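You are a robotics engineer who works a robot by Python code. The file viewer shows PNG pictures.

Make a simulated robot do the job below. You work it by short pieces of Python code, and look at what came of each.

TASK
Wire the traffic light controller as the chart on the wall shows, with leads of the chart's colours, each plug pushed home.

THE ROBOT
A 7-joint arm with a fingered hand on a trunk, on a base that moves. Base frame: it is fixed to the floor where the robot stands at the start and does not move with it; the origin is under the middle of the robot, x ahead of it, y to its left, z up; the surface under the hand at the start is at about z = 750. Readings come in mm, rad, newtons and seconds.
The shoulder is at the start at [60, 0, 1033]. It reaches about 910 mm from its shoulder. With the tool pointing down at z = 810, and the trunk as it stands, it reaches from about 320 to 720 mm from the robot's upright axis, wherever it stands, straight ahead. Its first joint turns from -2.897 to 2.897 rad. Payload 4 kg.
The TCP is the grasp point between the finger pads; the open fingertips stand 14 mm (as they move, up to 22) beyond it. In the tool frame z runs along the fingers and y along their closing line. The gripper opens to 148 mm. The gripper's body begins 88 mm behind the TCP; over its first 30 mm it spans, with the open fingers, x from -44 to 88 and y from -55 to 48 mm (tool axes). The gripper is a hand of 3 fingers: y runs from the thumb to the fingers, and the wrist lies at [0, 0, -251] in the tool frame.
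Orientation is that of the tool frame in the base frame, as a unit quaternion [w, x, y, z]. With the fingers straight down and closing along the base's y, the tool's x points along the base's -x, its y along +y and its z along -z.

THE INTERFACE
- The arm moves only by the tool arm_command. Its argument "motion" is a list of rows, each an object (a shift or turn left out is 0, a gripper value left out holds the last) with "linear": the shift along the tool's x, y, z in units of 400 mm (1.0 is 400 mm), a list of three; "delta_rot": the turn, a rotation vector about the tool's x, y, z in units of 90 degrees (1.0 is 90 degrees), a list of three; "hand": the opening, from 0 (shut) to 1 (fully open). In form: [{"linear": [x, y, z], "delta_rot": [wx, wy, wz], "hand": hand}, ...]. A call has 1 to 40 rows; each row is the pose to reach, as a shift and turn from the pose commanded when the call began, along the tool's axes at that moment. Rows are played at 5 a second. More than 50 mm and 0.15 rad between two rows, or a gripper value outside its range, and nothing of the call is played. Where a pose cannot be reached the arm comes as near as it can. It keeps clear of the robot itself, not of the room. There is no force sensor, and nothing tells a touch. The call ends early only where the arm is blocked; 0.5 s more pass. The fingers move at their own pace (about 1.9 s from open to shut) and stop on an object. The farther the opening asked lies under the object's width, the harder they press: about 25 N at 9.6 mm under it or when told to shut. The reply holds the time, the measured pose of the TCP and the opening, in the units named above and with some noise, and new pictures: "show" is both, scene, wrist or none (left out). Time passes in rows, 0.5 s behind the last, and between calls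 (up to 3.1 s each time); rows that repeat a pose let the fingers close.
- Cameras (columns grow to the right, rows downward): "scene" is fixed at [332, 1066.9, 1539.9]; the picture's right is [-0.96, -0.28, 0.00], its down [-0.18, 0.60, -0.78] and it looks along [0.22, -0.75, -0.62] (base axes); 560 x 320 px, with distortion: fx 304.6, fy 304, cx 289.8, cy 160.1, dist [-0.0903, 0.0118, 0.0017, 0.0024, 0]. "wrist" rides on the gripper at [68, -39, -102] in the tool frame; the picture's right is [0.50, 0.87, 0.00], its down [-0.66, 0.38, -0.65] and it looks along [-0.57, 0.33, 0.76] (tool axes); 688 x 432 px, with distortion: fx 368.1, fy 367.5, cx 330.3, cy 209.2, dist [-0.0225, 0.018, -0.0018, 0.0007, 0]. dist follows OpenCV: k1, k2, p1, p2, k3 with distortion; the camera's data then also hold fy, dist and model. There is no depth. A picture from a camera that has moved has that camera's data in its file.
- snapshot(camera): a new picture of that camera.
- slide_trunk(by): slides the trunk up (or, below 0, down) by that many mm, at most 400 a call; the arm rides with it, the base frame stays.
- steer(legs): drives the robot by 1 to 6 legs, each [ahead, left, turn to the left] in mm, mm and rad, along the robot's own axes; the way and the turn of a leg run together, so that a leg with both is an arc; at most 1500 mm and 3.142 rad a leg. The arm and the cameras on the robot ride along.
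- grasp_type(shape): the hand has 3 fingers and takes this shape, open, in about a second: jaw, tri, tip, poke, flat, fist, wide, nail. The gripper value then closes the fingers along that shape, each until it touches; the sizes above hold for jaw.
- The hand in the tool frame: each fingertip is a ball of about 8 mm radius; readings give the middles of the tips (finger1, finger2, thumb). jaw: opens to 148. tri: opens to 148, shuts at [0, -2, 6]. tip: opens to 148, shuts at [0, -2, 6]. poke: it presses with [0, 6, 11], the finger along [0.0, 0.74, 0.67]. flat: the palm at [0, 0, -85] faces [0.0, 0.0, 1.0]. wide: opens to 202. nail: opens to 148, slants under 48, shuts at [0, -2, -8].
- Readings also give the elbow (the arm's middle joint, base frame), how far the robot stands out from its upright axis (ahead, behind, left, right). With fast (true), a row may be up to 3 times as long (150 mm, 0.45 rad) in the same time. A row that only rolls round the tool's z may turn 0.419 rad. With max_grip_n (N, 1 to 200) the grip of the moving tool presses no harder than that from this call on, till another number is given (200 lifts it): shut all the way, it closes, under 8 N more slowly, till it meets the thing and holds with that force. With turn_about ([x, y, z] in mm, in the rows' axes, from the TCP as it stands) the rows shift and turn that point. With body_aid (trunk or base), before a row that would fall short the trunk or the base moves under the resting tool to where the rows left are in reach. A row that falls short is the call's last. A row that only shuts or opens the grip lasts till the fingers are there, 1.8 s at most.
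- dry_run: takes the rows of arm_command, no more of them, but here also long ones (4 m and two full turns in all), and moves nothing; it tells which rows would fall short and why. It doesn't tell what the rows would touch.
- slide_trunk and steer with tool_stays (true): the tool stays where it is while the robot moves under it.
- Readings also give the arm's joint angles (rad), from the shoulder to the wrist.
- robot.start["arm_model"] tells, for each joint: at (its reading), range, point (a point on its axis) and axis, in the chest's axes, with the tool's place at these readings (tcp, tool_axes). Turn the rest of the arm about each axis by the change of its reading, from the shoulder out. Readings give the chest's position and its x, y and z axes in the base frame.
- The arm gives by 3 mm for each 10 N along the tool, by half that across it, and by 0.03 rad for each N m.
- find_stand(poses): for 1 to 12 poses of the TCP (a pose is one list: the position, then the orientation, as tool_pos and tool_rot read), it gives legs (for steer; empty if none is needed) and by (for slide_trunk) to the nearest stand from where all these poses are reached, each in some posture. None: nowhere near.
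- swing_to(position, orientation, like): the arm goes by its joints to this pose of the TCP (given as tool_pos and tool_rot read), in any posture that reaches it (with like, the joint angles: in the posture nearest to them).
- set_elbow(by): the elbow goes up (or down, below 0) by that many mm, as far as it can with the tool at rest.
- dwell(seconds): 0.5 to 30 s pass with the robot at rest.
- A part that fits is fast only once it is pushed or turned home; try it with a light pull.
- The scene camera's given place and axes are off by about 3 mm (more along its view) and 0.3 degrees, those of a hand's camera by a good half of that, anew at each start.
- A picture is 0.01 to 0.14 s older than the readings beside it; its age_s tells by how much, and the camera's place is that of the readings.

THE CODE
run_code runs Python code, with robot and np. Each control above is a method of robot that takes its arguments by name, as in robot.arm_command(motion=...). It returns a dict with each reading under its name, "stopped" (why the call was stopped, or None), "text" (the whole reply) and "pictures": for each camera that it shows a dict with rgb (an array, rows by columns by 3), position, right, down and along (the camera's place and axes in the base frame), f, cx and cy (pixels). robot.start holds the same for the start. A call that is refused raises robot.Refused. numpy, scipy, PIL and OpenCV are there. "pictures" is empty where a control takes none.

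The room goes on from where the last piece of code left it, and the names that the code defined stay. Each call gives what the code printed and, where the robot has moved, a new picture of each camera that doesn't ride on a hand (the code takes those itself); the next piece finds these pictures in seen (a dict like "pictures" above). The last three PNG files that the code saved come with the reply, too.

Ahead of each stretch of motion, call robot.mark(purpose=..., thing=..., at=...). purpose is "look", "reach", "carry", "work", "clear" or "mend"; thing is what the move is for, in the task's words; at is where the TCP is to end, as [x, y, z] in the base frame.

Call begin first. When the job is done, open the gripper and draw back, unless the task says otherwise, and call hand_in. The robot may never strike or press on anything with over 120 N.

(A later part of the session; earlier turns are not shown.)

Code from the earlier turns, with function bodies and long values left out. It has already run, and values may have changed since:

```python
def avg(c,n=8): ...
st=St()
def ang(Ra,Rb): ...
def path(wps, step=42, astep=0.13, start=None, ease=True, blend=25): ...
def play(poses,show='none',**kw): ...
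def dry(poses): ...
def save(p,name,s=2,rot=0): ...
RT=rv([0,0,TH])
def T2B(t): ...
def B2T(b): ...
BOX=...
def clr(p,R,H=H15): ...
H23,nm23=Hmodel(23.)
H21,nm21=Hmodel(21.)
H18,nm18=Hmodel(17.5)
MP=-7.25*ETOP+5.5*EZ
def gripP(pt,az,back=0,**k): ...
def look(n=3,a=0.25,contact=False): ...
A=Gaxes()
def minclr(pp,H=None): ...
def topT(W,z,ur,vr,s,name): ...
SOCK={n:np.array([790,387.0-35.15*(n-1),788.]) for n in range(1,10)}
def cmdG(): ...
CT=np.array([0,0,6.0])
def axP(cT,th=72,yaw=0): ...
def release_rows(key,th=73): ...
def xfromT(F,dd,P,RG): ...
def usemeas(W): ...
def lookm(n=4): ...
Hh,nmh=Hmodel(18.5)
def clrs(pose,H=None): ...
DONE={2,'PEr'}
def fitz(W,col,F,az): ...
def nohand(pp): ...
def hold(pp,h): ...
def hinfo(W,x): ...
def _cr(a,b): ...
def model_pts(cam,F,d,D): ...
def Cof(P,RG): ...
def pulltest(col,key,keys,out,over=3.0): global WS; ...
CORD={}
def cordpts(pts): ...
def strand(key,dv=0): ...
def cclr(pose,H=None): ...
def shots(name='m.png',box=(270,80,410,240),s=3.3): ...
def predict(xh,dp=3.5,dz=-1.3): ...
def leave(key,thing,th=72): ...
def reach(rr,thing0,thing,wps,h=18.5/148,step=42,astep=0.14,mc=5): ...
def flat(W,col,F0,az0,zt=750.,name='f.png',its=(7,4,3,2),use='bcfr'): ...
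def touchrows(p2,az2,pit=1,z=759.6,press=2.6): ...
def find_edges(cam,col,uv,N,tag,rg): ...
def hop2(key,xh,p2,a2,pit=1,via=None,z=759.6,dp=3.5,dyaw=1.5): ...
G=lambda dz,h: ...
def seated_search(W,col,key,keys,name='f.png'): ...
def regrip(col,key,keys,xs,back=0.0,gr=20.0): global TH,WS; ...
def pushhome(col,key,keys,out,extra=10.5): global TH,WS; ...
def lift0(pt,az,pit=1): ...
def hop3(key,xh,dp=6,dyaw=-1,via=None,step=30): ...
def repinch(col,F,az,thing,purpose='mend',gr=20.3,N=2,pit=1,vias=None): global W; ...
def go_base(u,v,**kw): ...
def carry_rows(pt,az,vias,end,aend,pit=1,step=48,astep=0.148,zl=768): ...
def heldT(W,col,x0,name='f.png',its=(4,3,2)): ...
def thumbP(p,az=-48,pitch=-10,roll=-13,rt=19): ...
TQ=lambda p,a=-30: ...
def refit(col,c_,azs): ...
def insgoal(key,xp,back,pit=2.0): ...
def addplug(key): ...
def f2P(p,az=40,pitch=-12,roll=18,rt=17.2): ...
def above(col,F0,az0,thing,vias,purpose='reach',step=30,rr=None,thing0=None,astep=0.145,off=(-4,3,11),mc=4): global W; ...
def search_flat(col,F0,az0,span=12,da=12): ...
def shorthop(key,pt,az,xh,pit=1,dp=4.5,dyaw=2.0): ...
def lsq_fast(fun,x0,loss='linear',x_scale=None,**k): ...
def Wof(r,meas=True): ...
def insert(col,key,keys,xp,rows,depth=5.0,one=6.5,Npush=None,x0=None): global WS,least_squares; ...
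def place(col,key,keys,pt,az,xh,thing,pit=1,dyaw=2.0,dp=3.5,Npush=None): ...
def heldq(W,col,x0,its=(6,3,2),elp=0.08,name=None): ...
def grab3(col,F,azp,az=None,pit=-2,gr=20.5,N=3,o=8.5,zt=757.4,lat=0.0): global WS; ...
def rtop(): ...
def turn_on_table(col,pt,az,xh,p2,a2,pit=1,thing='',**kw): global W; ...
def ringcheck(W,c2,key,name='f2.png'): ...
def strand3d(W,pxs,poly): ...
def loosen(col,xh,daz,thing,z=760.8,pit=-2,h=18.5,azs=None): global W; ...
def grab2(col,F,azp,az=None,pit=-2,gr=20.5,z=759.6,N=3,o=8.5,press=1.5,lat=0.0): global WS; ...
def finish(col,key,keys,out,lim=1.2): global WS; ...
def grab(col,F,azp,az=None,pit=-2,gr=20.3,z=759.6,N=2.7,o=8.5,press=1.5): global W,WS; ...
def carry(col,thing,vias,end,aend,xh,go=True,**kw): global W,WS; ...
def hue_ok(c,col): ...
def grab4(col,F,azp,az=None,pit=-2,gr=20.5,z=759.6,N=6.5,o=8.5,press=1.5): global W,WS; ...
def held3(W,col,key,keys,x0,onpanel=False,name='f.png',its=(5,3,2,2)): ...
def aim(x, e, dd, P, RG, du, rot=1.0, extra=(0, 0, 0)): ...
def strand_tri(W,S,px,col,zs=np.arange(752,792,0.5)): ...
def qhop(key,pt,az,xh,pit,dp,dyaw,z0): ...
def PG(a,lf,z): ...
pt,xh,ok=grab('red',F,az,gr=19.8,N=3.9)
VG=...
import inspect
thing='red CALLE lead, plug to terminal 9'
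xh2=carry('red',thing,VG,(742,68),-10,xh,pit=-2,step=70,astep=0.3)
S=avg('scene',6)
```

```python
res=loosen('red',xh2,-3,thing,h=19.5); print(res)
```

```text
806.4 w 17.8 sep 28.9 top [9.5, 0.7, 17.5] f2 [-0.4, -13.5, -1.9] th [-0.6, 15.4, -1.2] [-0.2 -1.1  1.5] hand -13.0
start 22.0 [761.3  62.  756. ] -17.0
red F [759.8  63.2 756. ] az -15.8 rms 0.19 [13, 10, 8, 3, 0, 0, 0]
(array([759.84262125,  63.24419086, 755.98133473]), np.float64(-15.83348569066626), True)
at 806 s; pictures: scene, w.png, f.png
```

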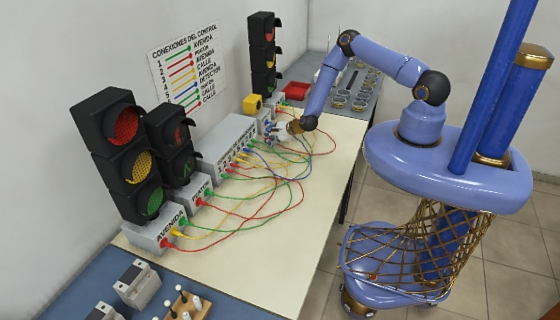

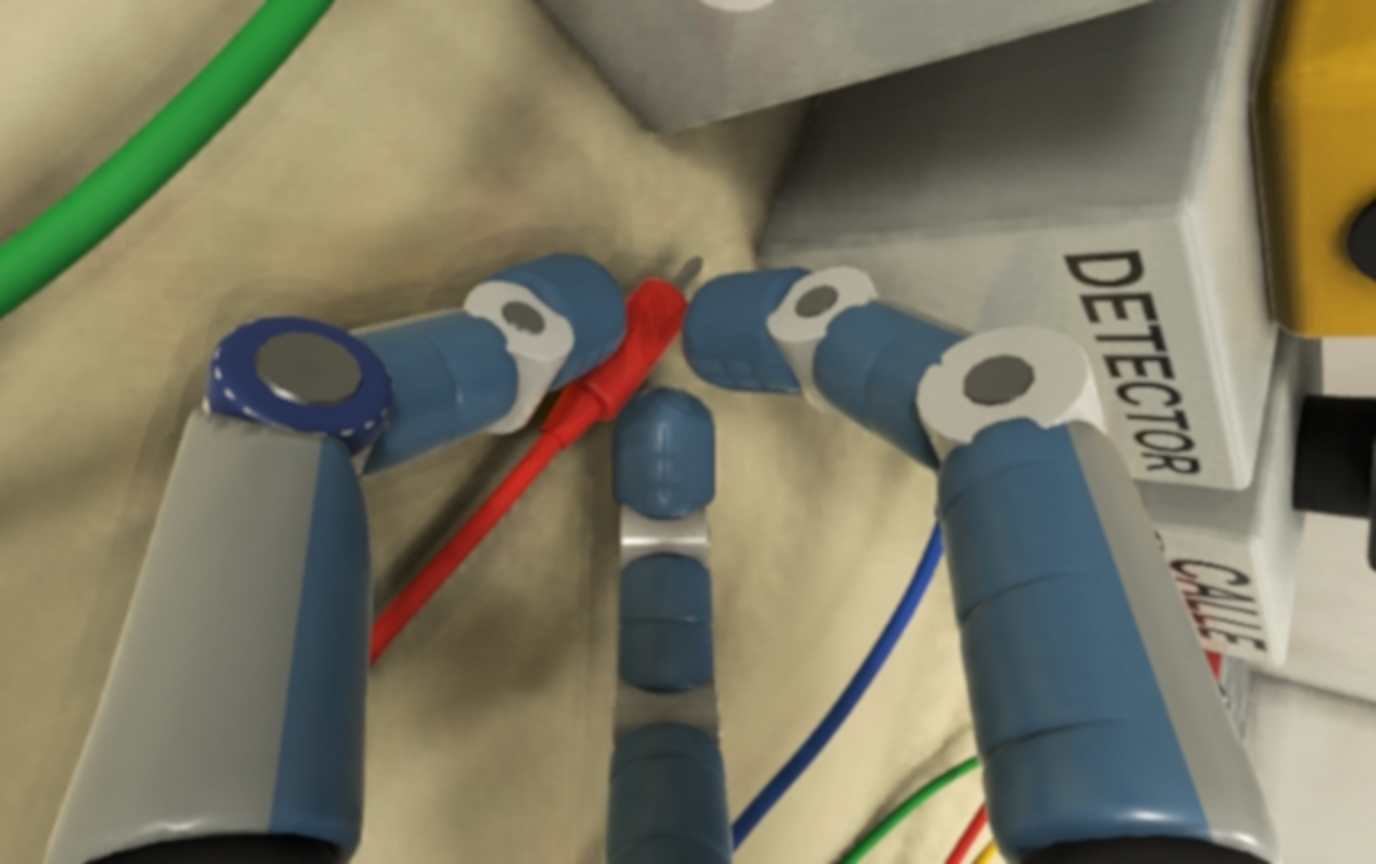

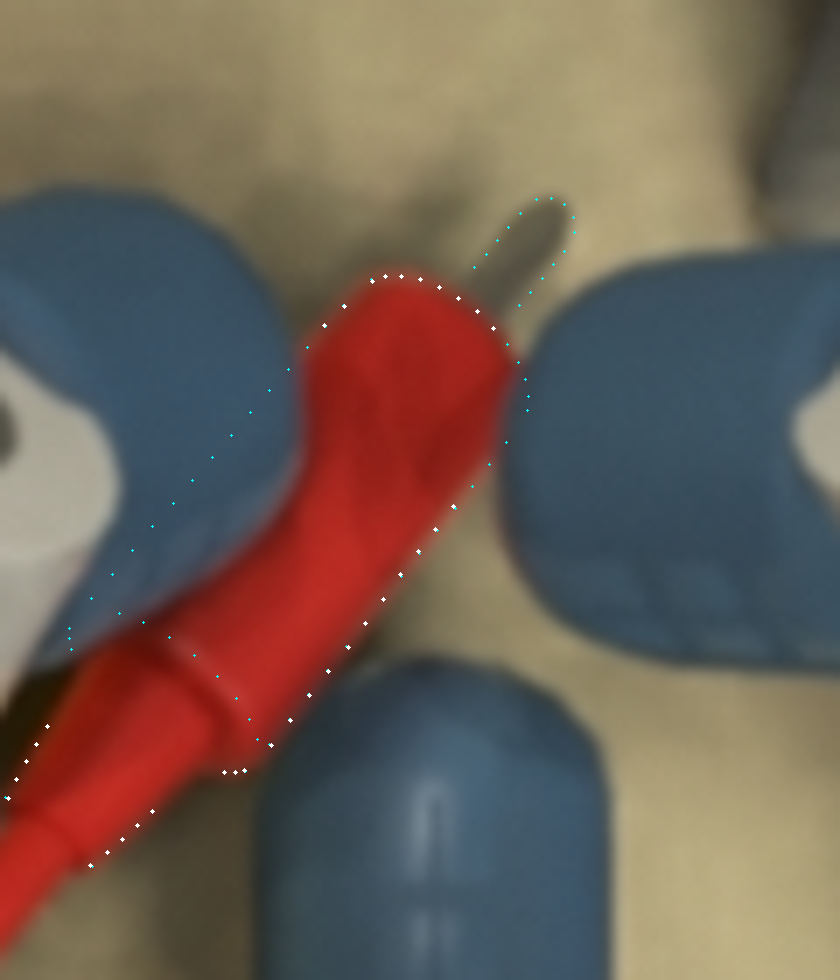

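```python
F,azp,_=res
pt,az,xh=grab2('red',F,azp,az=-15,gr=20.3,N=3.8)
print(pt,az,xh)
```

```text
shut 807.9 w 10.5 sep 22.9 top [7.7, -0.1, 14.1] f2 [1.8, -11.1, 0.6] th [0.3, 11.8, 0.6] [-0.9 -1.   1.5] [ 8.7 12.5 13.5]
F [21.93 -1.48 -2.06] az,el [-0.7  2.2] [] sd [0.35 0.25 0.38] [0.7 1.1] rms 0.2 [9, 10, 7, 3, 0, 0, 0] {'b': -0.03, 'c': 0.08, 'f': 0.01, 'r': -0.18}
   axis at pair [ 1.1 -1.2 -2.9] h 3.4
[740.31282966  68.78289472 759.6       ] -15 [ 2.19347829e+01 -1.47816817e+00 -2.06376578e+00 -1.29943816e-02
  3.77809996e-02]
at 808 s; pictures: scene, f.png, w.png
```

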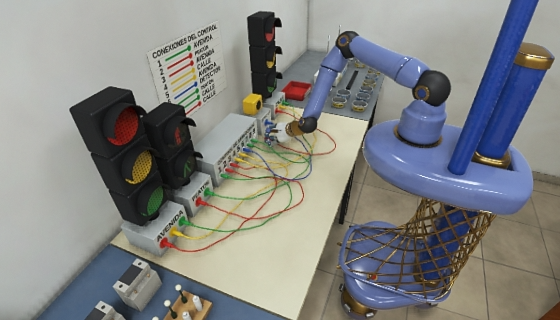

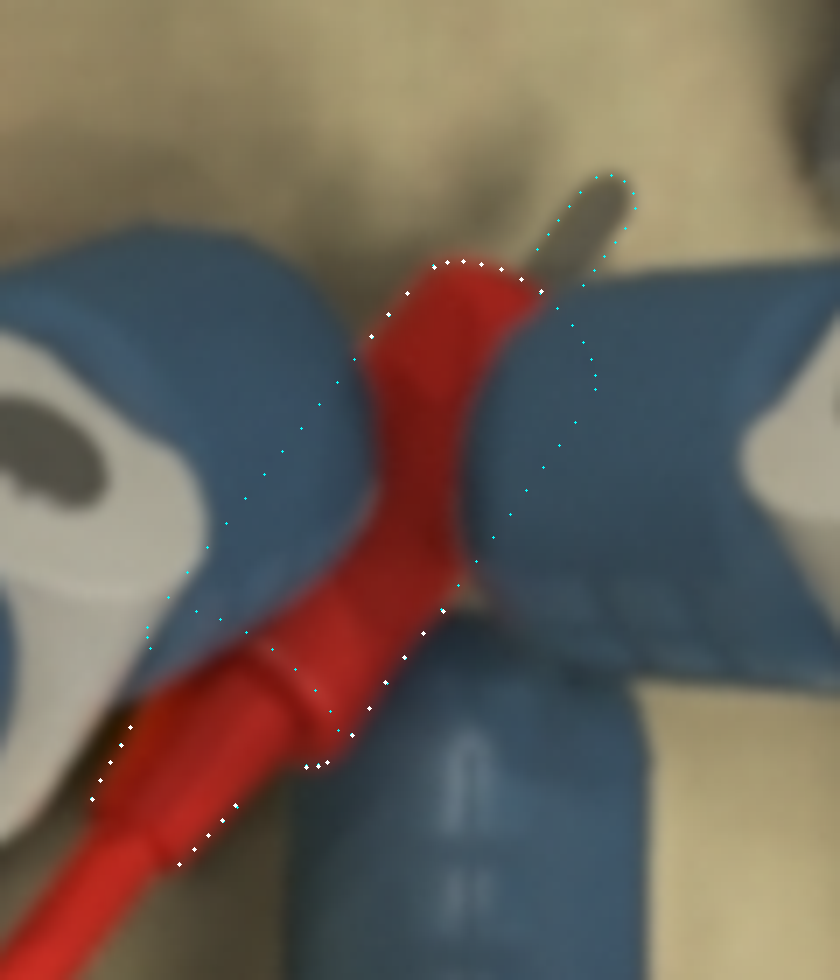

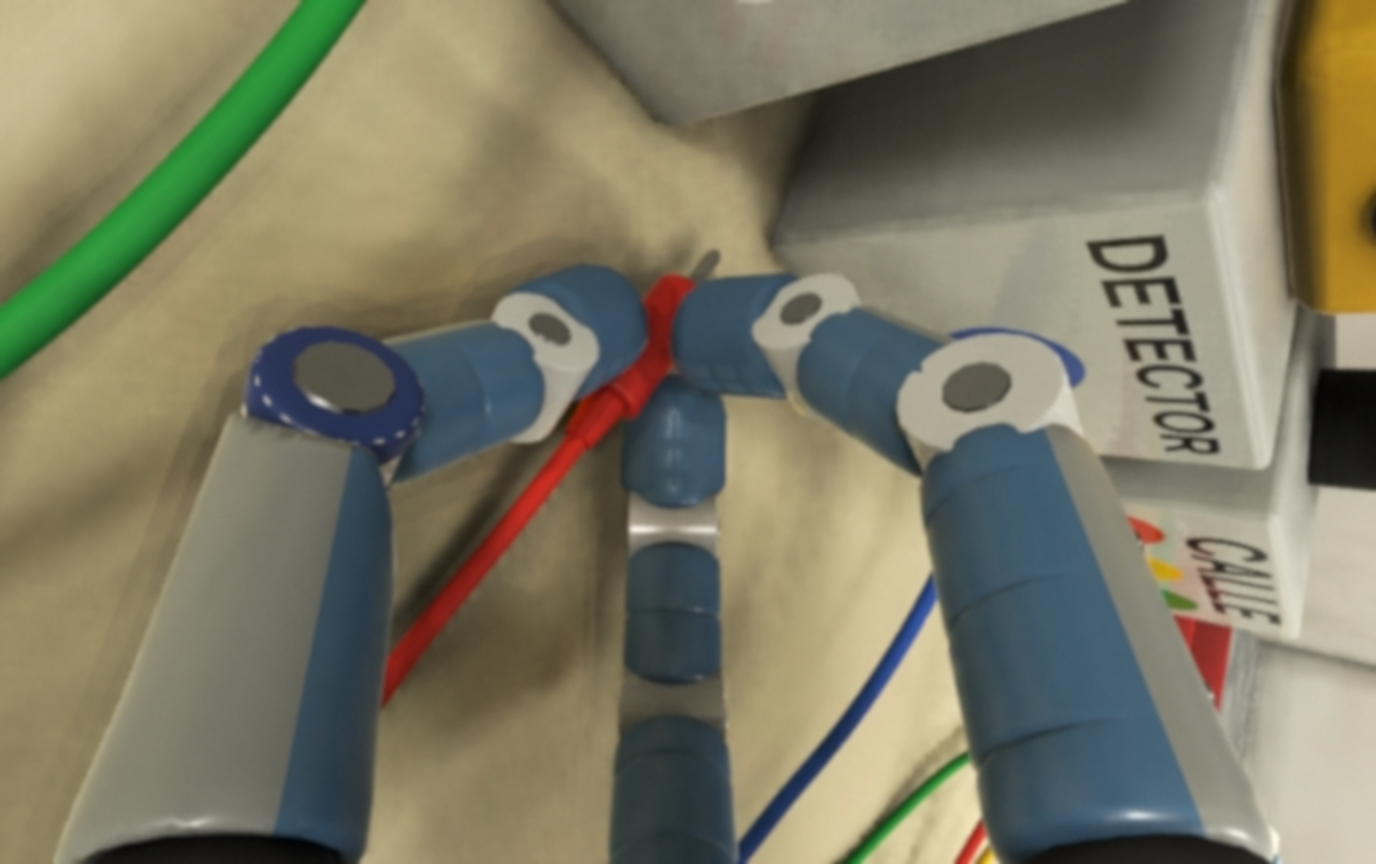

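```python
LIFT=(1.5,0.1); PYAW=4
F0,az0=np.array(F),azp
out=place('red',9,[9],pt,az,xh,thing,pit=-2,dyaw=0,dp=2.0)
print(out)
```

```text
5 clr 13.5 turn 19.8 dist 37 [{}, {}, {}, {8: (9.6, 'th')}, {8: (8.5, 'th')}] plug-cord [69.1, 55.0, 40.7, 30.6, 29.3] every row is in reach

809.3 w 10.7 sep 23.6 top [6.9, -0.2, 13.8] f2 [2.0, -11.7, 0.8] th [0.3, 11.8, 0.6]
F [22.78 -1.55 -3.83] az,el [0.5 2.1] [] sd [0.32 0.24 0.39] [0.9 1.4] rms 0.31 [7, 9, 7, 3, 0, 0, 0] {'b': 0.06, 'c': 0.25, 'f': 0.02, 'r': -0.53}
   axis at pair [ 1.1 -1.7 -4.6] h 5.3
holes [9] rings {9: 31} shift [ 0.21 -0.87 -1.51] rot [-0.1  0.3 -1.2] [] rms 1.08
tip rel socket [-5.91  0.05 -3.05] plug yaw,pitch [ 5.1 -1.1]
drift [ 0.1 -0.6]
810.5 w 10.8 sep 23.6 top [6.9, -0.2, 13.8] f2 [2.0, -11.7, 0.8] th [0.3, 11.8, 0.6]
start 25.0 (10, 0, 6)
holes [] rings {9: 14} shift [-0.19 -0.6  -0.32] rot [-0.5 -0.1 -0.7] [] rms 0.19
F [22.33 -2.1  -5.22] az,el [-0.7  0.6] [] sd [0.6  0.32 0.39] [1.4 2.2] rms 0.31 [7, 8, 7, 3, 0, 0, 0] {'b': 0.02, 'c': 0.08, 'f': -0.05, 'r': -0.74}
GAP 10.57 yaw,pitch [ 3.9 -2.6] pair mid - axis [0.  1.9 6.1] pair rel socket [-31.5  -0.4   7.7]
lag [-1.52  0.65  0.11]
(array([ 2.23280555e+01, -2.10121290e+00, -5.21891667e+00, -1.25244445e-02,
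        1.05254724e-02]), np.float64(10.570138434067644), array([ 0.99673038,  0.06713208, -0.04496486]), array([757.32927502, 105.31314157, 795.05534077]), array([[ 0.99528299, -0.07960284,  0.05545402],
       [ 0.07960316,  0.99682419,  0.0022066 ],
       [-0.05545356,  0.00221813,  0.9984588 ]]))
at 810 s; pictures: scene, m.png, w.png, f.png
```

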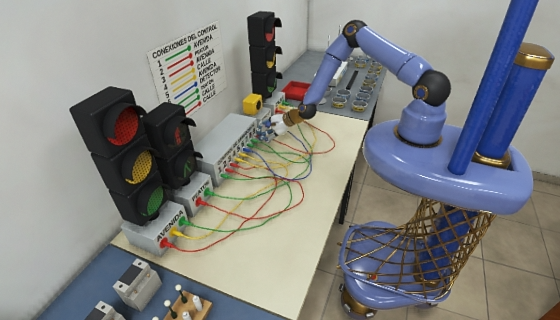

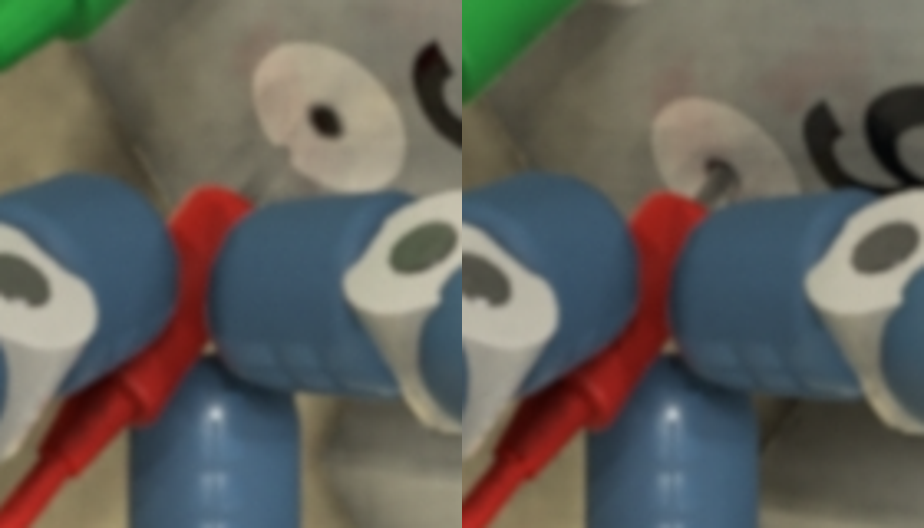

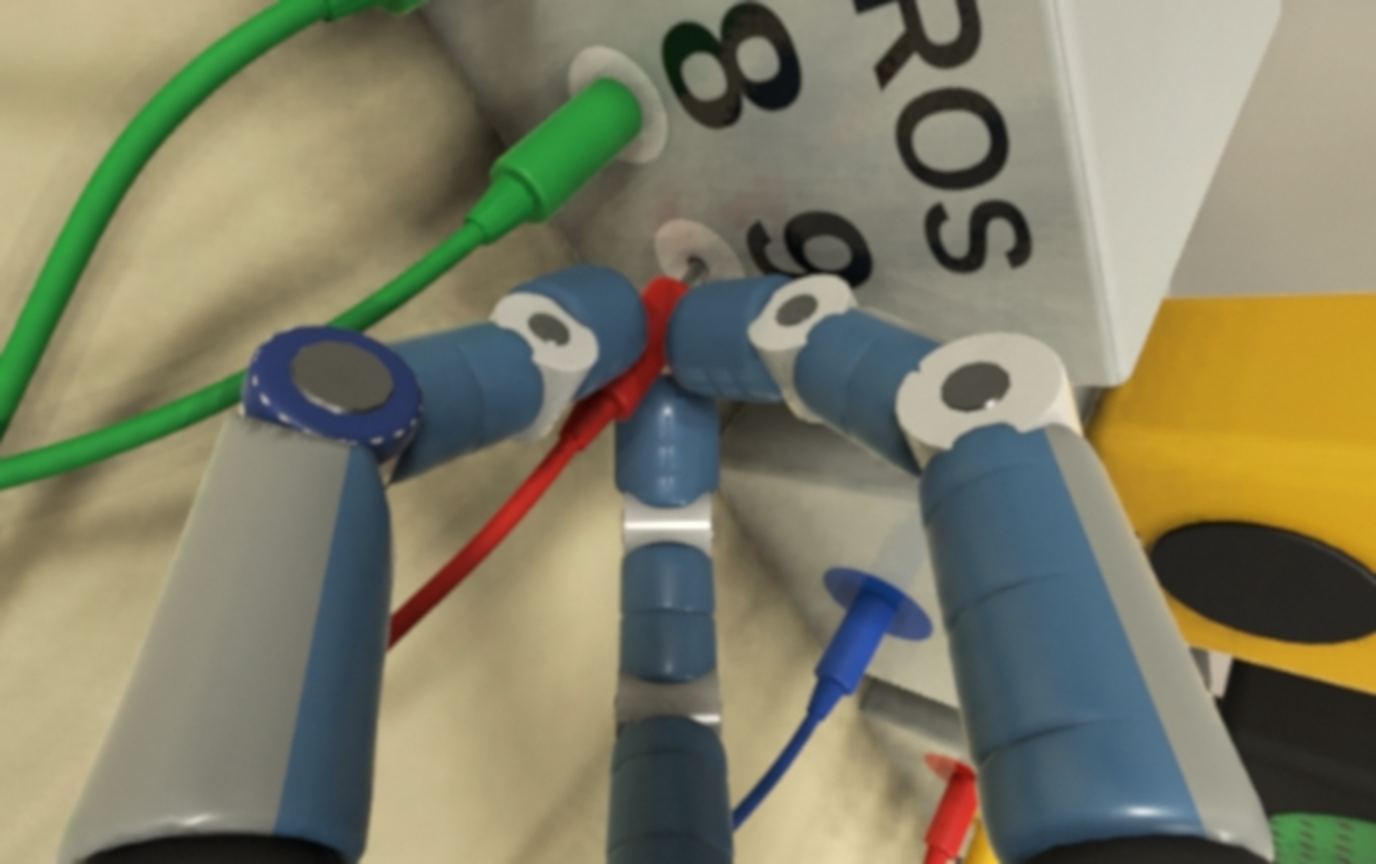

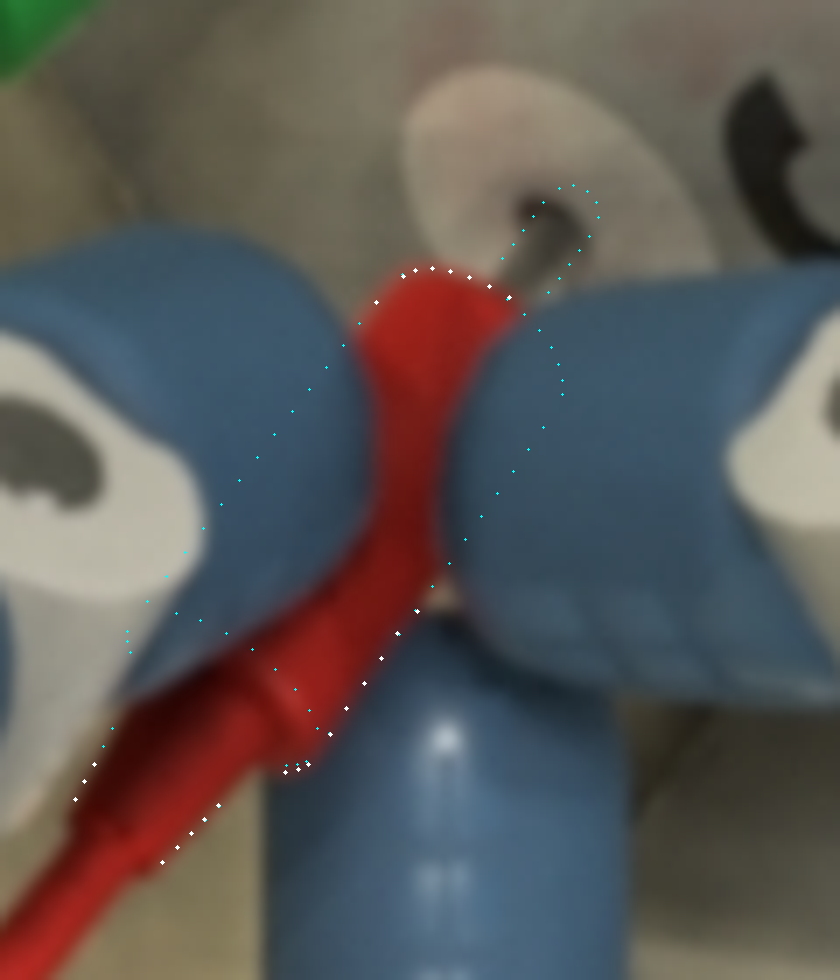

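```python
YB=4
robot.mark(purpose='work',thing=thing,at=st.p.round(0).tolist())
out=regrip('red',9,[9],out[0]); print(out)
```

```text
811.8 w 20.8 sep 32.1 top [15.2, 0.1, 20.9] f2 [-1.0, -16.0, -2.3] th [-0.9, 16.1, -2.8]
holes [] rings {9: 10} shift [-0.81 -0.82 -0.41] rot [-0.6  1.  -1.1] [] rms 0.29
F [21.12 -1.5  -6.84] az,el [-2.3  5.9] [] sd [0.37 0.2  0.26] [0.9 1.5] rms 0.19 [17, 10, 13, 3, 0, 0, 0] {'b': -0.03, 'c': 0.2, 'f': -0.0, 'r': -0.43}
GAP 11.01 yaw,pitch [2.3 2.7] pair mid - axis [-0.   0.7  6.6] pair rel socket [-32.9  -0.7   5.1]
off [-0.61  0.42  0.64]
814.4 w 7.9 sep 19.7 top [12.4, -1.1, 16.6] f2 [0.9, -9.1, 2.9] th [1.2, 10.5, 1.4]
holes [] rings {9: 16} shift [-0.18 -0.06 -0.72] rot [ 0.4  0.9 -0.3] [] rms 0.15
F [23.84 -0.06  2.3 ] az,el [ -2.1 -14.6] [] sd [0.53 0.29 0.44] [1.  1.1] rms 0.26 [8, 10, 9, 3, 0, 0, 0] {'b': -0.18, 'c': -0.32, 'f': -0.06, 'r': -0.2}
GAP 11.83 yaw,pitch [3.2 4.2] pair mid - axis [ 0.  -0.  -6.1] pair rel socket [-33.3  -1.6  -8.2]
C rel socket [-31.2   -2.16  -3.77] lag [-0.66 -0.63 -0.69]
(array([23.84402695, -0.06290154,  2.29954334, -0.03602558, -0.25451673]), np.float64(11.828922241849682), array([0.99571476, 0.05565317, 0.07385692]), array([756.43029568, 103.41574532, 777.36038224]), array([[ 0.94256133, -0.09053727, -0.32152937],
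       [ 0.08627114,  0.99589145, -0.027523  ],
       [ 0.3227002 , -0.00179659,  0.94649953]]))
at 814 s; pictures: scene, f.png
```

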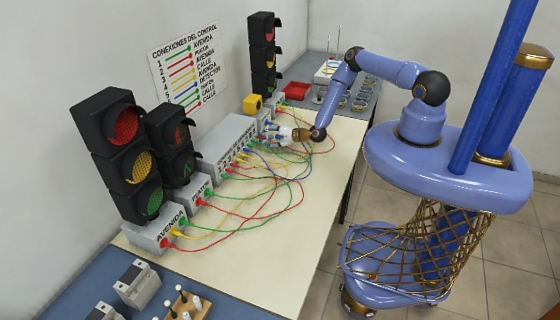

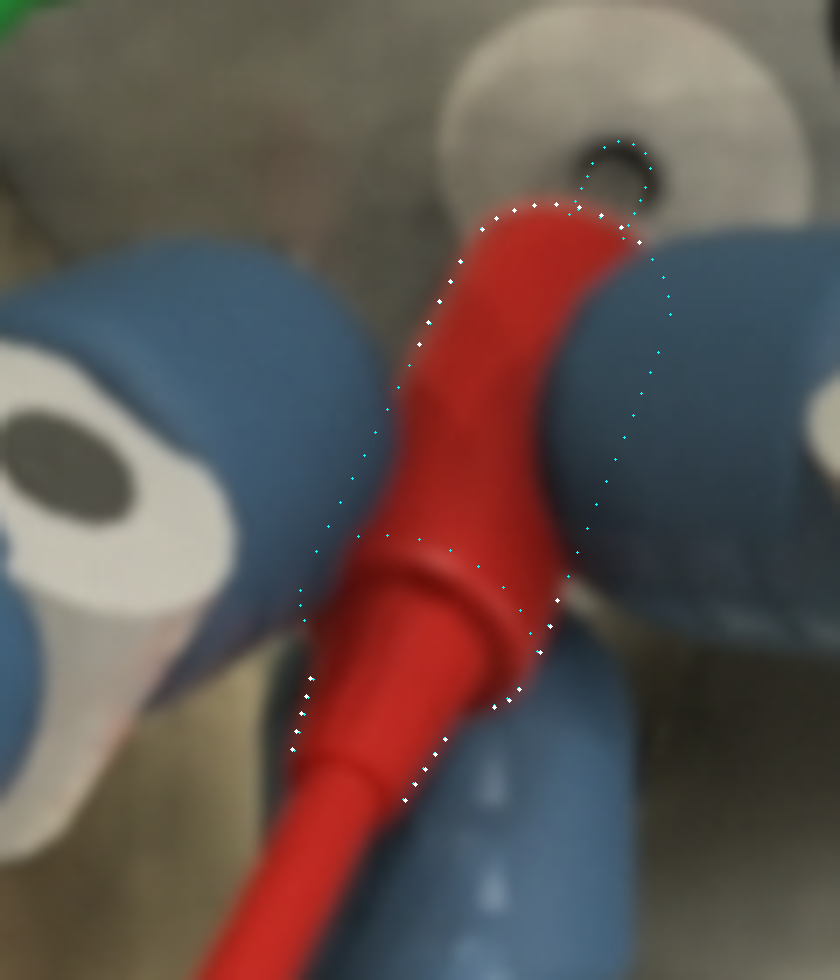

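```python
out=finish('red',9,[9],out); print(out)
```

```text
815.9 w 9.3 sep 16.3 top [10.4, -2.1, 16.7] f2 [0.5, -6.7, 2.9] th [0.9, 9.6, 1.6]
holes [] rings {} shift [0. 0. 0.] rot [0. 0. 0.] [] rms nan
holes [] rings {} shift [0. 0. 0.] rot [0. 0. 0.] [] rms nan
F [23.19 -1.87  0.41] az,el [ -2.6 -15.5] [] sd [0.28 0.15 0.28] [0.7 0.8] rms 0.37 [7, 10, 8, 3, 0, 0, 0] {'b': -0.45, 'c': -0.28, 'f': -0.04, 'r': -0.05}
GAP -1.36 yaw,pitch [1.6 1.6] pair mid - axis [-0.   2.3 -4.4] pair rel socket [-20.9   1.8  -3.5]
C rel socket [-18.18   0.52   0.94] lag [-9.94  0.43  1.45]
816.8 w 9.1 sep 17.6 top [11.9, -1.1, 16.0] f2 [0.8, -8.0, 1.9] th [0.9, 9.6, 1.6]
holes [] rings {} shift [0. 0. 0.] rot [0. 0. 0.] [] rms nan
holes [] rings {} shift [0. 0. 0.] rot [0. 0. 0.] [] rms nan
F [24.86 -1.9  -0.1 ] az,el [ -1.8 -15.6] [] sd [0.29 0.16 0.28] [0.8 0.8] rms 0.37 [8, 10, 9, 3, 0, 0, 0] {'b': -0.48, 'c': -0.26, 'f': -0.03, 'r': -0.11}
GAP -1.03 yaw,pitch [2.2 1.8] pair mid - axis [-0.   1.9 -4.8] pair rel socket [-22.6   1.1  -4.4]
C rel socket [-20.25   0.5    0.46] lag [0.96 0.63 1.34]
t 816.8 pos [770.5, 40.7, 789.8] err [1.2 1.  0.9] rerr [-0.001 -0.007 -0.002] w 9.1 tips [[10.4, 7.3, 6.4], [-8.5, 4.3, 5.1], [0.1, -11.0, 5.3]] q [0.681, 1.506, 0.609, 1.798, -0.408, -1.073, 0.407] base [97.1, 125.1, -0.091]
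(array([24.85965826, -1.90041346, -0.10452179, -0.03159203, -0.27267002]), np.float64(-1.030540113220809), array([0.99873836, 0.03887211, 0.03179068]), array([767.20973686, 106.11909468, 781.65638474]), array([[ 0.95165946, -0.06924625, -0.29924779],
       [ 0.06643276,  0.99759882, -0.01957781],
       [ 0.29988493, -0.00124845,  0.95397457]]))
at 817 s; pictures: scene, f.png, m.png
```

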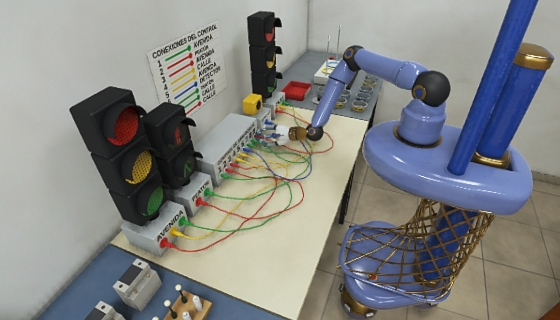

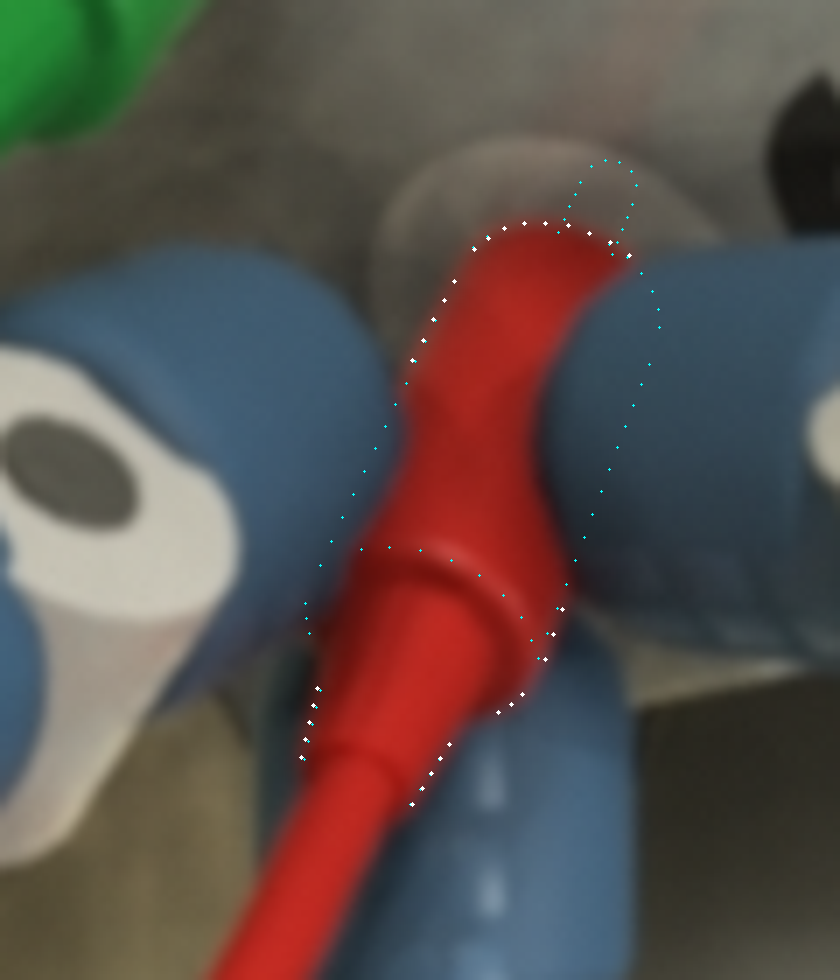

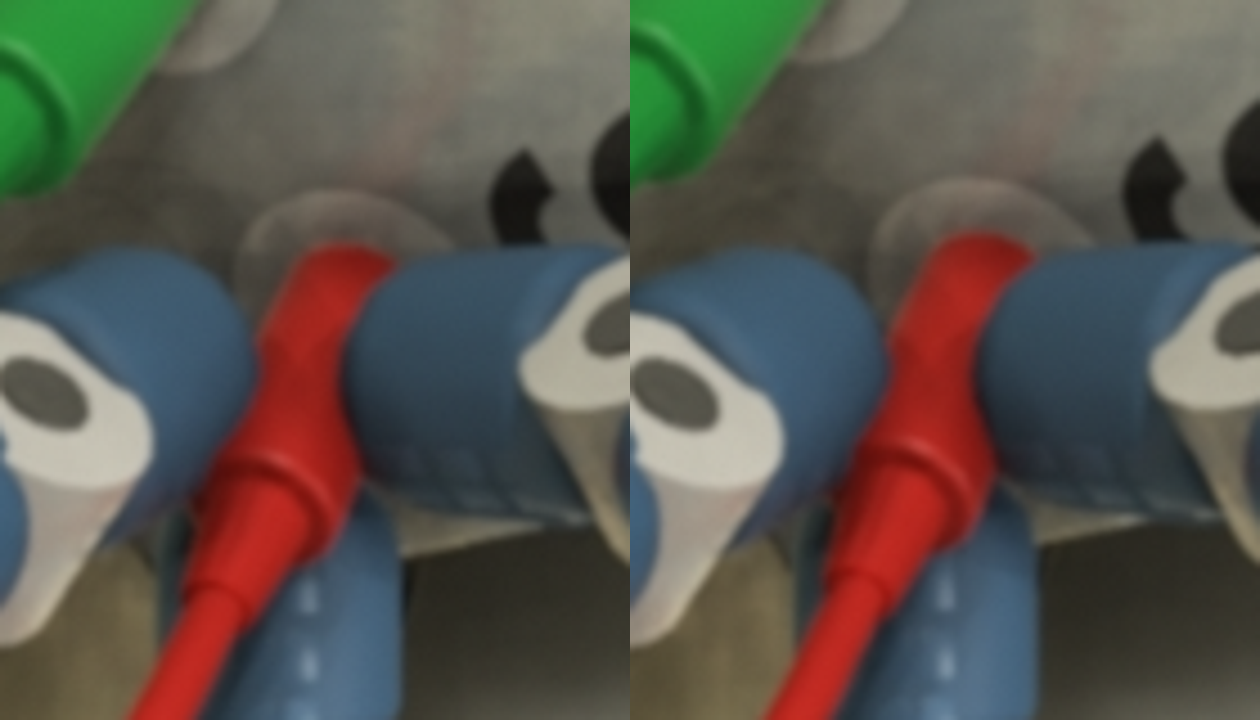

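```python
DONE.add(9)
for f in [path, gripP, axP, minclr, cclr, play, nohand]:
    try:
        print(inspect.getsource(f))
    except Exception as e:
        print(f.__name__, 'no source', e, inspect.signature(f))
rr=release_rows(9,73)
for q in rr: print(B2T(q[0]).round(1), (RT.T@q[1]).round(2).tolist(), q[2])
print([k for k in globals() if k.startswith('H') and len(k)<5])
```

```text
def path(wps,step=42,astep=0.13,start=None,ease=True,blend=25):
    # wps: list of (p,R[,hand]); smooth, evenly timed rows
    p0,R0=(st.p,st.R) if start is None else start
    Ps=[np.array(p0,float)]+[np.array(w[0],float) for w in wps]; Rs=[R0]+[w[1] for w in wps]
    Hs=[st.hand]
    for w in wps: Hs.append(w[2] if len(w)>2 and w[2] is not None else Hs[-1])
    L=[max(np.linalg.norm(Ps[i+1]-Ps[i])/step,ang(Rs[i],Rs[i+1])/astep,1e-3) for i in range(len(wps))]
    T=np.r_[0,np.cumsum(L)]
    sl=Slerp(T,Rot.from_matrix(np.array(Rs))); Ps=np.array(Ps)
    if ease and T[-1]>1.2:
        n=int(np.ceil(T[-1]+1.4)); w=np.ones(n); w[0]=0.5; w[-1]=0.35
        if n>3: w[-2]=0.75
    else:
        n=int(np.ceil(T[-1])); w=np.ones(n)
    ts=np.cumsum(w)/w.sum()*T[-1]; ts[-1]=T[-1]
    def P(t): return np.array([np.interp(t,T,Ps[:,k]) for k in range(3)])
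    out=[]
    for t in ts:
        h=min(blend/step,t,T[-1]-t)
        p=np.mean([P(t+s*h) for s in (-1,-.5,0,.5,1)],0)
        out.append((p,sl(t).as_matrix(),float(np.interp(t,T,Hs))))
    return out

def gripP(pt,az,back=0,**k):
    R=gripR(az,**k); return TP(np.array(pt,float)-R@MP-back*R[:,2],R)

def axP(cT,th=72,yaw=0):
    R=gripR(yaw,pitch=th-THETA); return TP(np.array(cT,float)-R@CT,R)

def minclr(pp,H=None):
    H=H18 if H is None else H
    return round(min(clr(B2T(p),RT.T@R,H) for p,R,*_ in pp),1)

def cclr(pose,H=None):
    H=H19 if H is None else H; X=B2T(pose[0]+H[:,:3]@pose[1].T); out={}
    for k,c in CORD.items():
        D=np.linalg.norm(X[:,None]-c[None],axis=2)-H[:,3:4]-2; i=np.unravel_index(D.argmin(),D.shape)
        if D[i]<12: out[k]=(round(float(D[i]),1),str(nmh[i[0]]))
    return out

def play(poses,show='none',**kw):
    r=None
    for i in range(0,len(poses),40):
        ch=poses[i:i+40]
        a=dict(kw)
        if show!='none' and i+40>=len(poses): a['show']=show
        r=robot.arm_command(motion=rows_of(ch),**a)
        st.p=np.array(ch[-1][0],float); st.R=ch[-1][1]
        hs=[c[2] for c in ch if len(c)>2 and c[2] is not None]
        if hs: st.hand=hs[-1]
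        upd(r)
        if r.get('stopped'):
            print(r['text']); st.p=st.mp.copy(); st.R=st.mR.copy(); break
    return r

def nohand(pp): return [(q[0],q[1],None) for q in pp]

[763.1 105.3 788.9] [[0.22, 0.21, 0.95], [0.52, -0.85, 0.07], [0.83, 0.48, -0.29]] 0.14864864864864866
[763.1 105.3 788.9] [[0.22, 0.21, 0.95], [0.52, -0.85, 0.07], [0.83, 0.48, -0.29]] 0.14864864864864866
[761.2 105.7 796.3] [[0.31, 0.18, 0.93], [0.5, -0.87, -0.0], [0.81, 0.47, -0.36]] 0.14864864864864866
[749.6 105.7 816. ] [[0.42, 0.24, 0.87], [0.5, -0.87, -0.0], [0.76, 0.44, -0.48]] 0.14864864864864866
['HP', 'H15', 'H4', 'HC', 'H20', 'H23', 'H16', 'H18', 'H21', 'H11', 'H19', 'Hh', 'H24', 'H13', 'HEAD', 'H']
at 817 s; pictures: none, as the robot has not moved
```

```python
cp=np.array([68,-39,-102.]); cr=np.array([0.5,0.866,0]); cd=np.array([-0.66,0.38,-0.65]); ca=np.array([-0.57,0.33,0.76])
def cover(pose):
    p,R=pose[:2]; o=p+R@cp; res={}
    for k,s in SOCK.items():
        d=R.T@(T2B(np.array(s,float))-o); z=d@ca
        res[k]=(int(330+368*(d@cr)/z),int(209+368*(d@cd)/z)) if z>0 else None
    return res
print({k:np.round(v).tolist() for k,v in SOCK.items()})
for c,th,yaw in [((620,180,880),70,30),((600,200,880),75,40),((560,220,900),75,40),((560,240,890),80,45),((520,240,900),85,40)]:
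    q=axP(c,th,yaw); print(c,th,yaw,cover(q))
```

```text
{1: [790.0, 387.0, 788.0], 2: [790.0, 352.0, 788.0], 3: [790.0, 317.0, 788.0], 4: [790.0, 282.0, 788.0], 5: [790.0, 246.0, 788.0], 6: [790.0, 211.0, 788.0], 7: [790.0, 176.0, 788.0], 8: [790.0, 141.0, 788.0], 9: [790.0, 106.0, 788.0], 'PEg': [790.0, 483.0, 788.0], 'PEr': [790.0, 534.0, 788.0], 'AVy': [790.0, 671.0, 789.0], 'AVg': [790.0, 625.0, 789.0], 'AVr': [790.0, 715.0, 789.0], 'DET': [790.0, -17.0, 788.0], 'CAr': [790.0, -134.0, 789.0], 'CAy': [790.0, -178.0, 788.0], 'CAg': [790.0, -224.0, 788.0]}
(620, 180, 880) 70 30 {1: (267, -110), 2: (281, -61), 3: (295, -13), 4: (308, 31), 5: (320, 74), 6: (332, 115), 7: (343, 155), 8: (354, 193), 9: (365, 229), 'PEg': (225, -258), 'PEr': (200, -346), 'AVy': (123, -619), 'AVg': (151, -521), 'AVr': (93, -722), 'DET': (398, 345), 'CAr': (426, 443), 'CAy': (436, 477), 'CAg': (445, 510)}
(600, 200, 880) 75 40 {1: (299, -5), 2: (308, 31), 3: (317, 68), 4: (326, 105), 5: (335, 142), 6: (344, 178), 7: (353, 215), 8: (362, 251), 9: (371, 287), 'PEg': (274, -107), 'PEr': (261, -162), 'AVy': (225, -311), 'AVg': (237, -261), 'AVr': (213, -360), 'DET': (402, 412), 'CAr': (431, 530), 'CAy': (441, 574), 'CAg': (452, 619)}
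(560, 220, 900) 75 40 {1: (310, 36), 2: (318, 69), 3: (326, 102), 4: (334, 134), 5: (342, 167), 6: (350, 199), 7: (358, 231), 8: (366, 263), 9: (373, 295), 'PEg': (288, -53), 'PEr': (277, -101), 'AVy': (245, -232), 'AVg': (256, -188), 'AVr': (234, -275), 'DET': (401, 406), 'CAr': (426, 510), 'CAy': (436, 549), 'CAg': (446, 589)}
(560, 240, 890) 80 45 {1: (313, 85), 2: (321, 116), 3: (329, 147), 4: (337, 179), 5: (346, 211), 6: (354, 243), 7: (363, 277), 8: (372, 310), 9: (380, 344), 'PEg': (292, 4), 'PEr': (281, -37), 'AVy': (254, -146), 'AVg': (263, -110), 'AVr': (245, -180), 'DET': (413, 468), 'CAr': (446, 593), 'CAy': (458, 643), 'CAg': (472, 694)}
(520, 240, 900) 85 40 {1: (292, 90), 2: (302, 118), 3: (312, 146), 4: (322, 174), 5: (332, 203), 6: (343, 231), 7: (353, 260), 8: (363, 289), 9: (373, 318), 'PEg': (266, 14), 'PEr': (252, -24), 'AVy': (215, -130), 'AVg': (227, -95), 'AVr': (202, -164), 'DET': (410, 420), 'CAr': (445, 519), 'CAy': (459, 558), 'CAg': (473, 597)}
at 817 s; pictures: none, as the robot has not moved
```

```python
rr=release_rows(9,73)
last=rr[-1]
h0=st.hand; st.hand=22/148
back=path([axP((700,125,865),62,6)+(0.3,), axP((560,215,915),70,36)+(1.0,)],start=last[:2],step=42,astep=0.12)
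st.hand=h0
rows=rr+back
print(len(rows), minclr(rows,H23), [(i,cclr(q,H23)) for i,q in enumerate(rows) if cclr(q,H23)])
for q in rows: print(B2T(q[0]).round(0), round(q[2],2), minclr([q],H23))
print(dry(rows)); print(cover(rows[-1]))
```

```text
12 -2.1 [(0, {8: (-9.0, 'th')}), (1, {8: (-9.0, 'th')}), (2, {8: (-10.3, 'th')}), (3, {8: (10.3, 'th')})]
[763. 105. 789.] 0.15 3.2
[763. 105. 789.] 0.15 3.2
[761. 106. 796.] 0.15 -2.1
[750. 106. 816.] 0.15 9.8
[735. 111. 830.] 0.19 24.3
[707. 121. 856.] 0.27 59.5
[677. 135. 874.] 0.39 92.6
[648. 154. 884.] 0.54 118.5
[618. 173. 895.] 0.69 146.9
[588. 191. 905.] 0.84 175.2
[566. 205. 913.] 0.95 197.1
[555. 212. 917.] 1.0 207.4
every row is in reach
fingertips at the last pose, as now bent (base frame): [[580.0, 167.0, 926.0], [577.0, 158.0, 910.0], [568.0, 173.0, 909.0]]
{1: (309, 5), 2: (318, 40), 3: (325, 74), 4: (333, 107), 5: (341, 140), 6: (348, 173), 7: (355, 205), 8: (363, 236), 9: (370, 266), 'PEg': (287, -94), 'PEr': (274, -149), 'AVy': (239, -305), 'AVg': (251, -252), 'AVr': (226, -359), 'DET': (393, 368), 'CAr': (415, 460), 'CAy': (422, 494), 'CAg': (430, 527)}
at 817 s; pictures: scene
```

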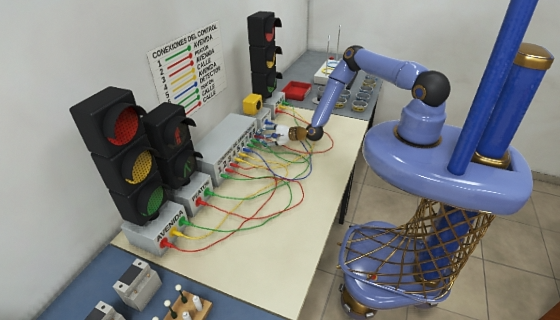

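```python
def worst(q,H):
    X=B2T(q[0]+H[:,:3]@q[1].T); v=[clr(B2T(q[0]),RT.T@q[1],H[i:i+1]) for i in range(len(H))]; i=int(np.argmin(v)); return round(v[i],1),nmh[i],X[i].round(1),H[i,3]
for q in rows[:4]:
    for H_ in (H18,H21,H23): print(worst(q,H_), cclr(q,H_))
print(CORD[8][:25].round(0))
W=look(2); save(W,'w.png',2)
```

```text
(np.float64(3.7), np.str_('th'), array([748.5, 128.7, 778.1]), np.float64(8.14)) {8: (-7.7, 'th')}
(np.float64(3.1), np.str_('th'), array([747.9, 131.2, 776.7]), np.float64(8.14)) {8: (-8.2, 'th')}
(np.float64(3.2), np.str_('th'), array([747.6, 132.6, 775.9]), np.float64(8.14)) {8: (-9.0, 'th')}
(np.float64(3.7), np.str_('th'), array([748.5, 128.7, 778.1]), np.float64(8.14)) {8: (-7.7, 'th')}
(np.float64(3.1), np.str_('th'), array([747.9, 131.2, 776.7]), np.float64(8.14)) {8: (-8.2, 'th')}
(np.float64(3.2), np.str_('th'), array([747.6, 132.6, 775.9]), np.float64(8.14)) {8: (-9.0, 'th')}
(np.float64(0.6), np.str_('th'), array([747.6, 130. , 786.4]), np.float64(8.14)) {8: (-9.0, 'th')}
(np.float64(-1.1), np.str_('th'), array([747.1, 132.6, 785. ]), np.float64(8.14)) {8: (-10.1, 'th')}
(np.float64(-2.1), np.str_('th'), array([750.8, 131.9, 784. ]), np.float64(7.98)) {8: (-10.3, 'th')}
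(np.float64(14.0), np.str_('th'), array([746.6, 123.1, 806.1]), np.float64(7.66)) {}
(np.float64(11.3), np.str_('th'), array([745.8, 126. , 804.7]), np.float64(7.66)) {8: (11.5, 'th')}
(np.float64(9.8), np.str_('th'), array([749.3, 125.6, 803. ]), np.float64(7.5)) {8: (10.3, 'th')}
[[752. 141. 788.]
 [748. 141. 788.]
 [744. 141. 788.]
 [740. 141. 787.]
 [736. 141. 787.]
 [732. 141. 787.]
 [728. 142. 786.]
 [724. 143. 785.]
 [720. 143. 785.]
 [716. 144. 784.]
 [713. 145. 784.]
 [709. 146. 783.]
 [705. 147. 782.]
 [701. 148. 781.]
 [697. 149. 780.]
 [694. 150. 780.]
 [690. 151. 779.]
 [686. 153. 778.]
 [683. 154. 777.]
 [679. 156. 776.]
 [676. 157. 775.]
 [672. 159. 774.]
 [669. 160. 773.]
 [665. 162. 772.]
 [661. 163. 771.]]
at 817 s; pictures: w.png
```

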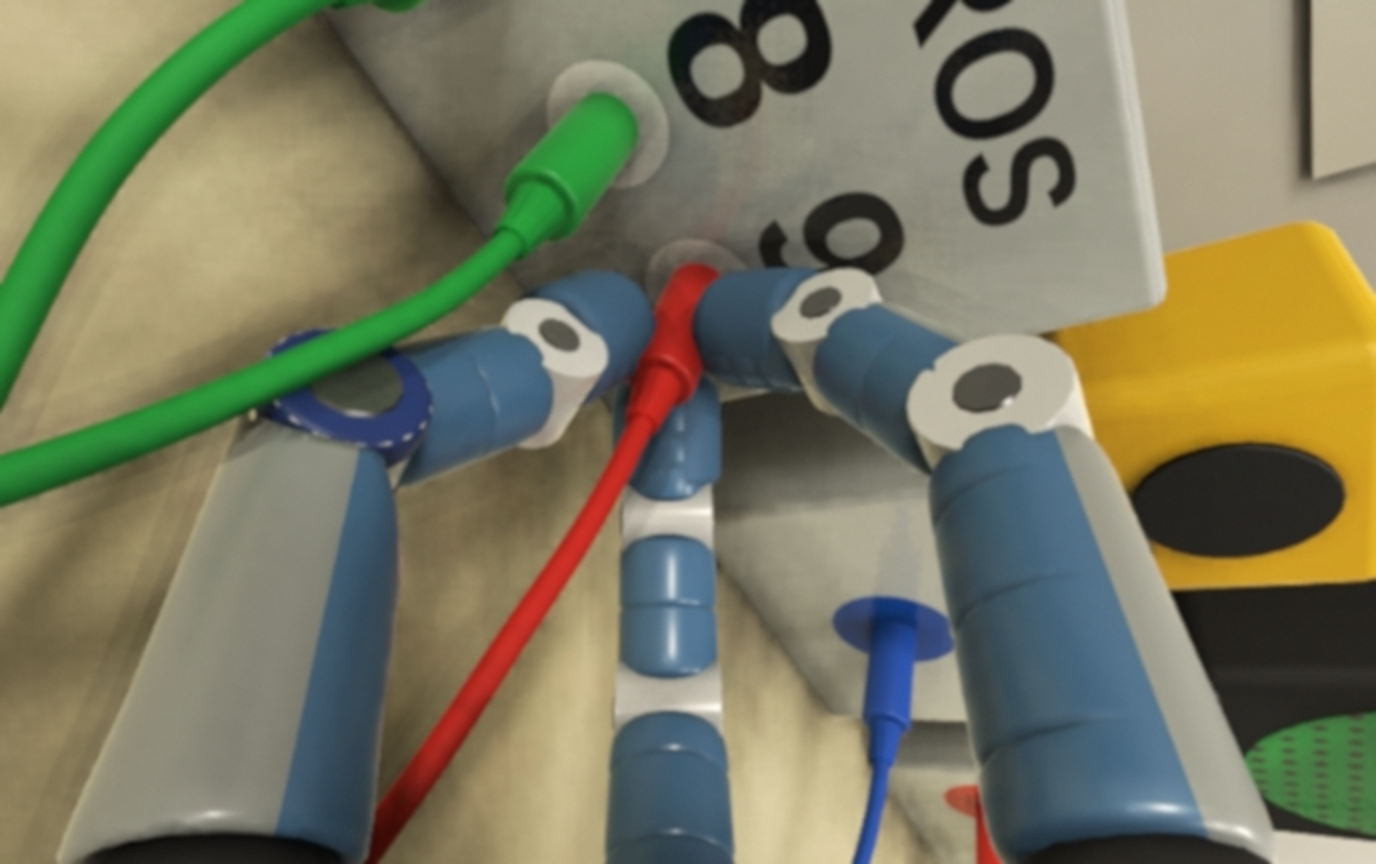

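```python
P0,RG0=cmdG(); Cc=P0+RG0@((CT-MP)@A); h=21/148; print(Cc)
a=(st.p.copy(),st.R.copy(),h)
for ys in [(4,4,4),(8,14,18),(10,17,22)]:
    rr=[a[:2]+(h,),axP(Cc+[-0.5,0,1],72,ys[0])+(h,),axP(Cc+[-2,-0.5,8],69,ys[1])+(h,),axP(Cc+[-12,-2,27],63,ys[2])+(h,)]
    print(ys)
    for i,q in enumerate(rr): print('  ',worst(q,H21),cclr(q,H21), round(ang(rr[max(i-1,0)][1],q[1]),3))
print(list(BOX.keys()))
```

```text
[769.06080112 105.83263206 787.43547877]
(4, 4, 4)
   (np.float64(2.7), np.str_('th'), array([748.2, 131.4, 777. ]), np.float64(8.14)) {8: (-8.3, 'th')} 0.0
   (np.float64(2.1), np.str_('th'), array([747.5, 131.3, 778.4]), np.float64(8.14)) {8: (-9.5, 'th')} 0.017
   (np.float64(1.1), np.str_('th'), array([749.6, 128.9, 786.2]), np.float64(7.98)) {8: (-7.9, 'th')} 0.052
   (np.float64(13.3), np.str_('th'), array([746.9, 123.5, 805.7]), np.float64(7.66)) {} 0.105
(8, 14, 18)
   (np.float64(2.7), np.str_('th'), array([748.2, 131.4, 777. ]), np.float64(8.14)) {8: (-8.3, 'th')} 0.0
   (np.float64(3.7), np.str_('th'), array([750. , 128.2, 778.4]), np.float64(7.98)) {8: (-7.6, 'th')} 0.072
   (np.float64(5.6), np.str_('th'), array([750.2, 124.4, 786. ]), np.float64(7.82)) {8: (0.0, 'th')} 0.117
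   (np.float64(15.4), np.str_('f1'), array([766.1, 106.8, 833.1]), np.float64(8.5)) {} 0.126
(10, 17, 22)
   (np.float64(2.7), np.str_('th'), array([748.2, 131.4, 777. ]), np.float64(8.14)) {8: (-8.3, 'th')} 0.0
   (np.float64(4.4), np.str_('th'), array([749.2, 127.5, 778.4]), np.float64(7.98)) {8: (-5.7, 'th')} 0.106
   (np.float64(6.6), np.str_('th'), array([749.2, 123.5, 786. ]), np.float64(7.82)) {8: (3.0, 'th')} 0.133
   (np.float64(15.6), np.str_('f1'), array([765.9, 107.4, 833.1]), np.float64(8.5)) {} 0.136
['ctl', 'det', 'head', 'calle', 'calleH', 'calleV', 'pe', 'peH', 'peV', 'av', 'avH', 'avV', 'wall', 'plug2', 'plugPEr', 'plugAVr', 'plugAVy', 'plugPEg', 'plugAVg', 'plug1', 'rel1', 'rel2', 'relAVr', 'relPEg', 'relPEr', 'relAVg', 'relAVy', 'plug3', 'rel3', 'plug4', 'rel4', 'plug5', 'rel5', 'plug6', 'rel6', 'plug7', 'rel7', 'plugDET', 'relDET', 'side', 'plugCAg', 'relCAg', 'plugCAy', 'relCAy', 'plugCAr', 'relCAr', 'plug8', 'rel8']
at 817 s; pictures: none, as the robot has not moved
```

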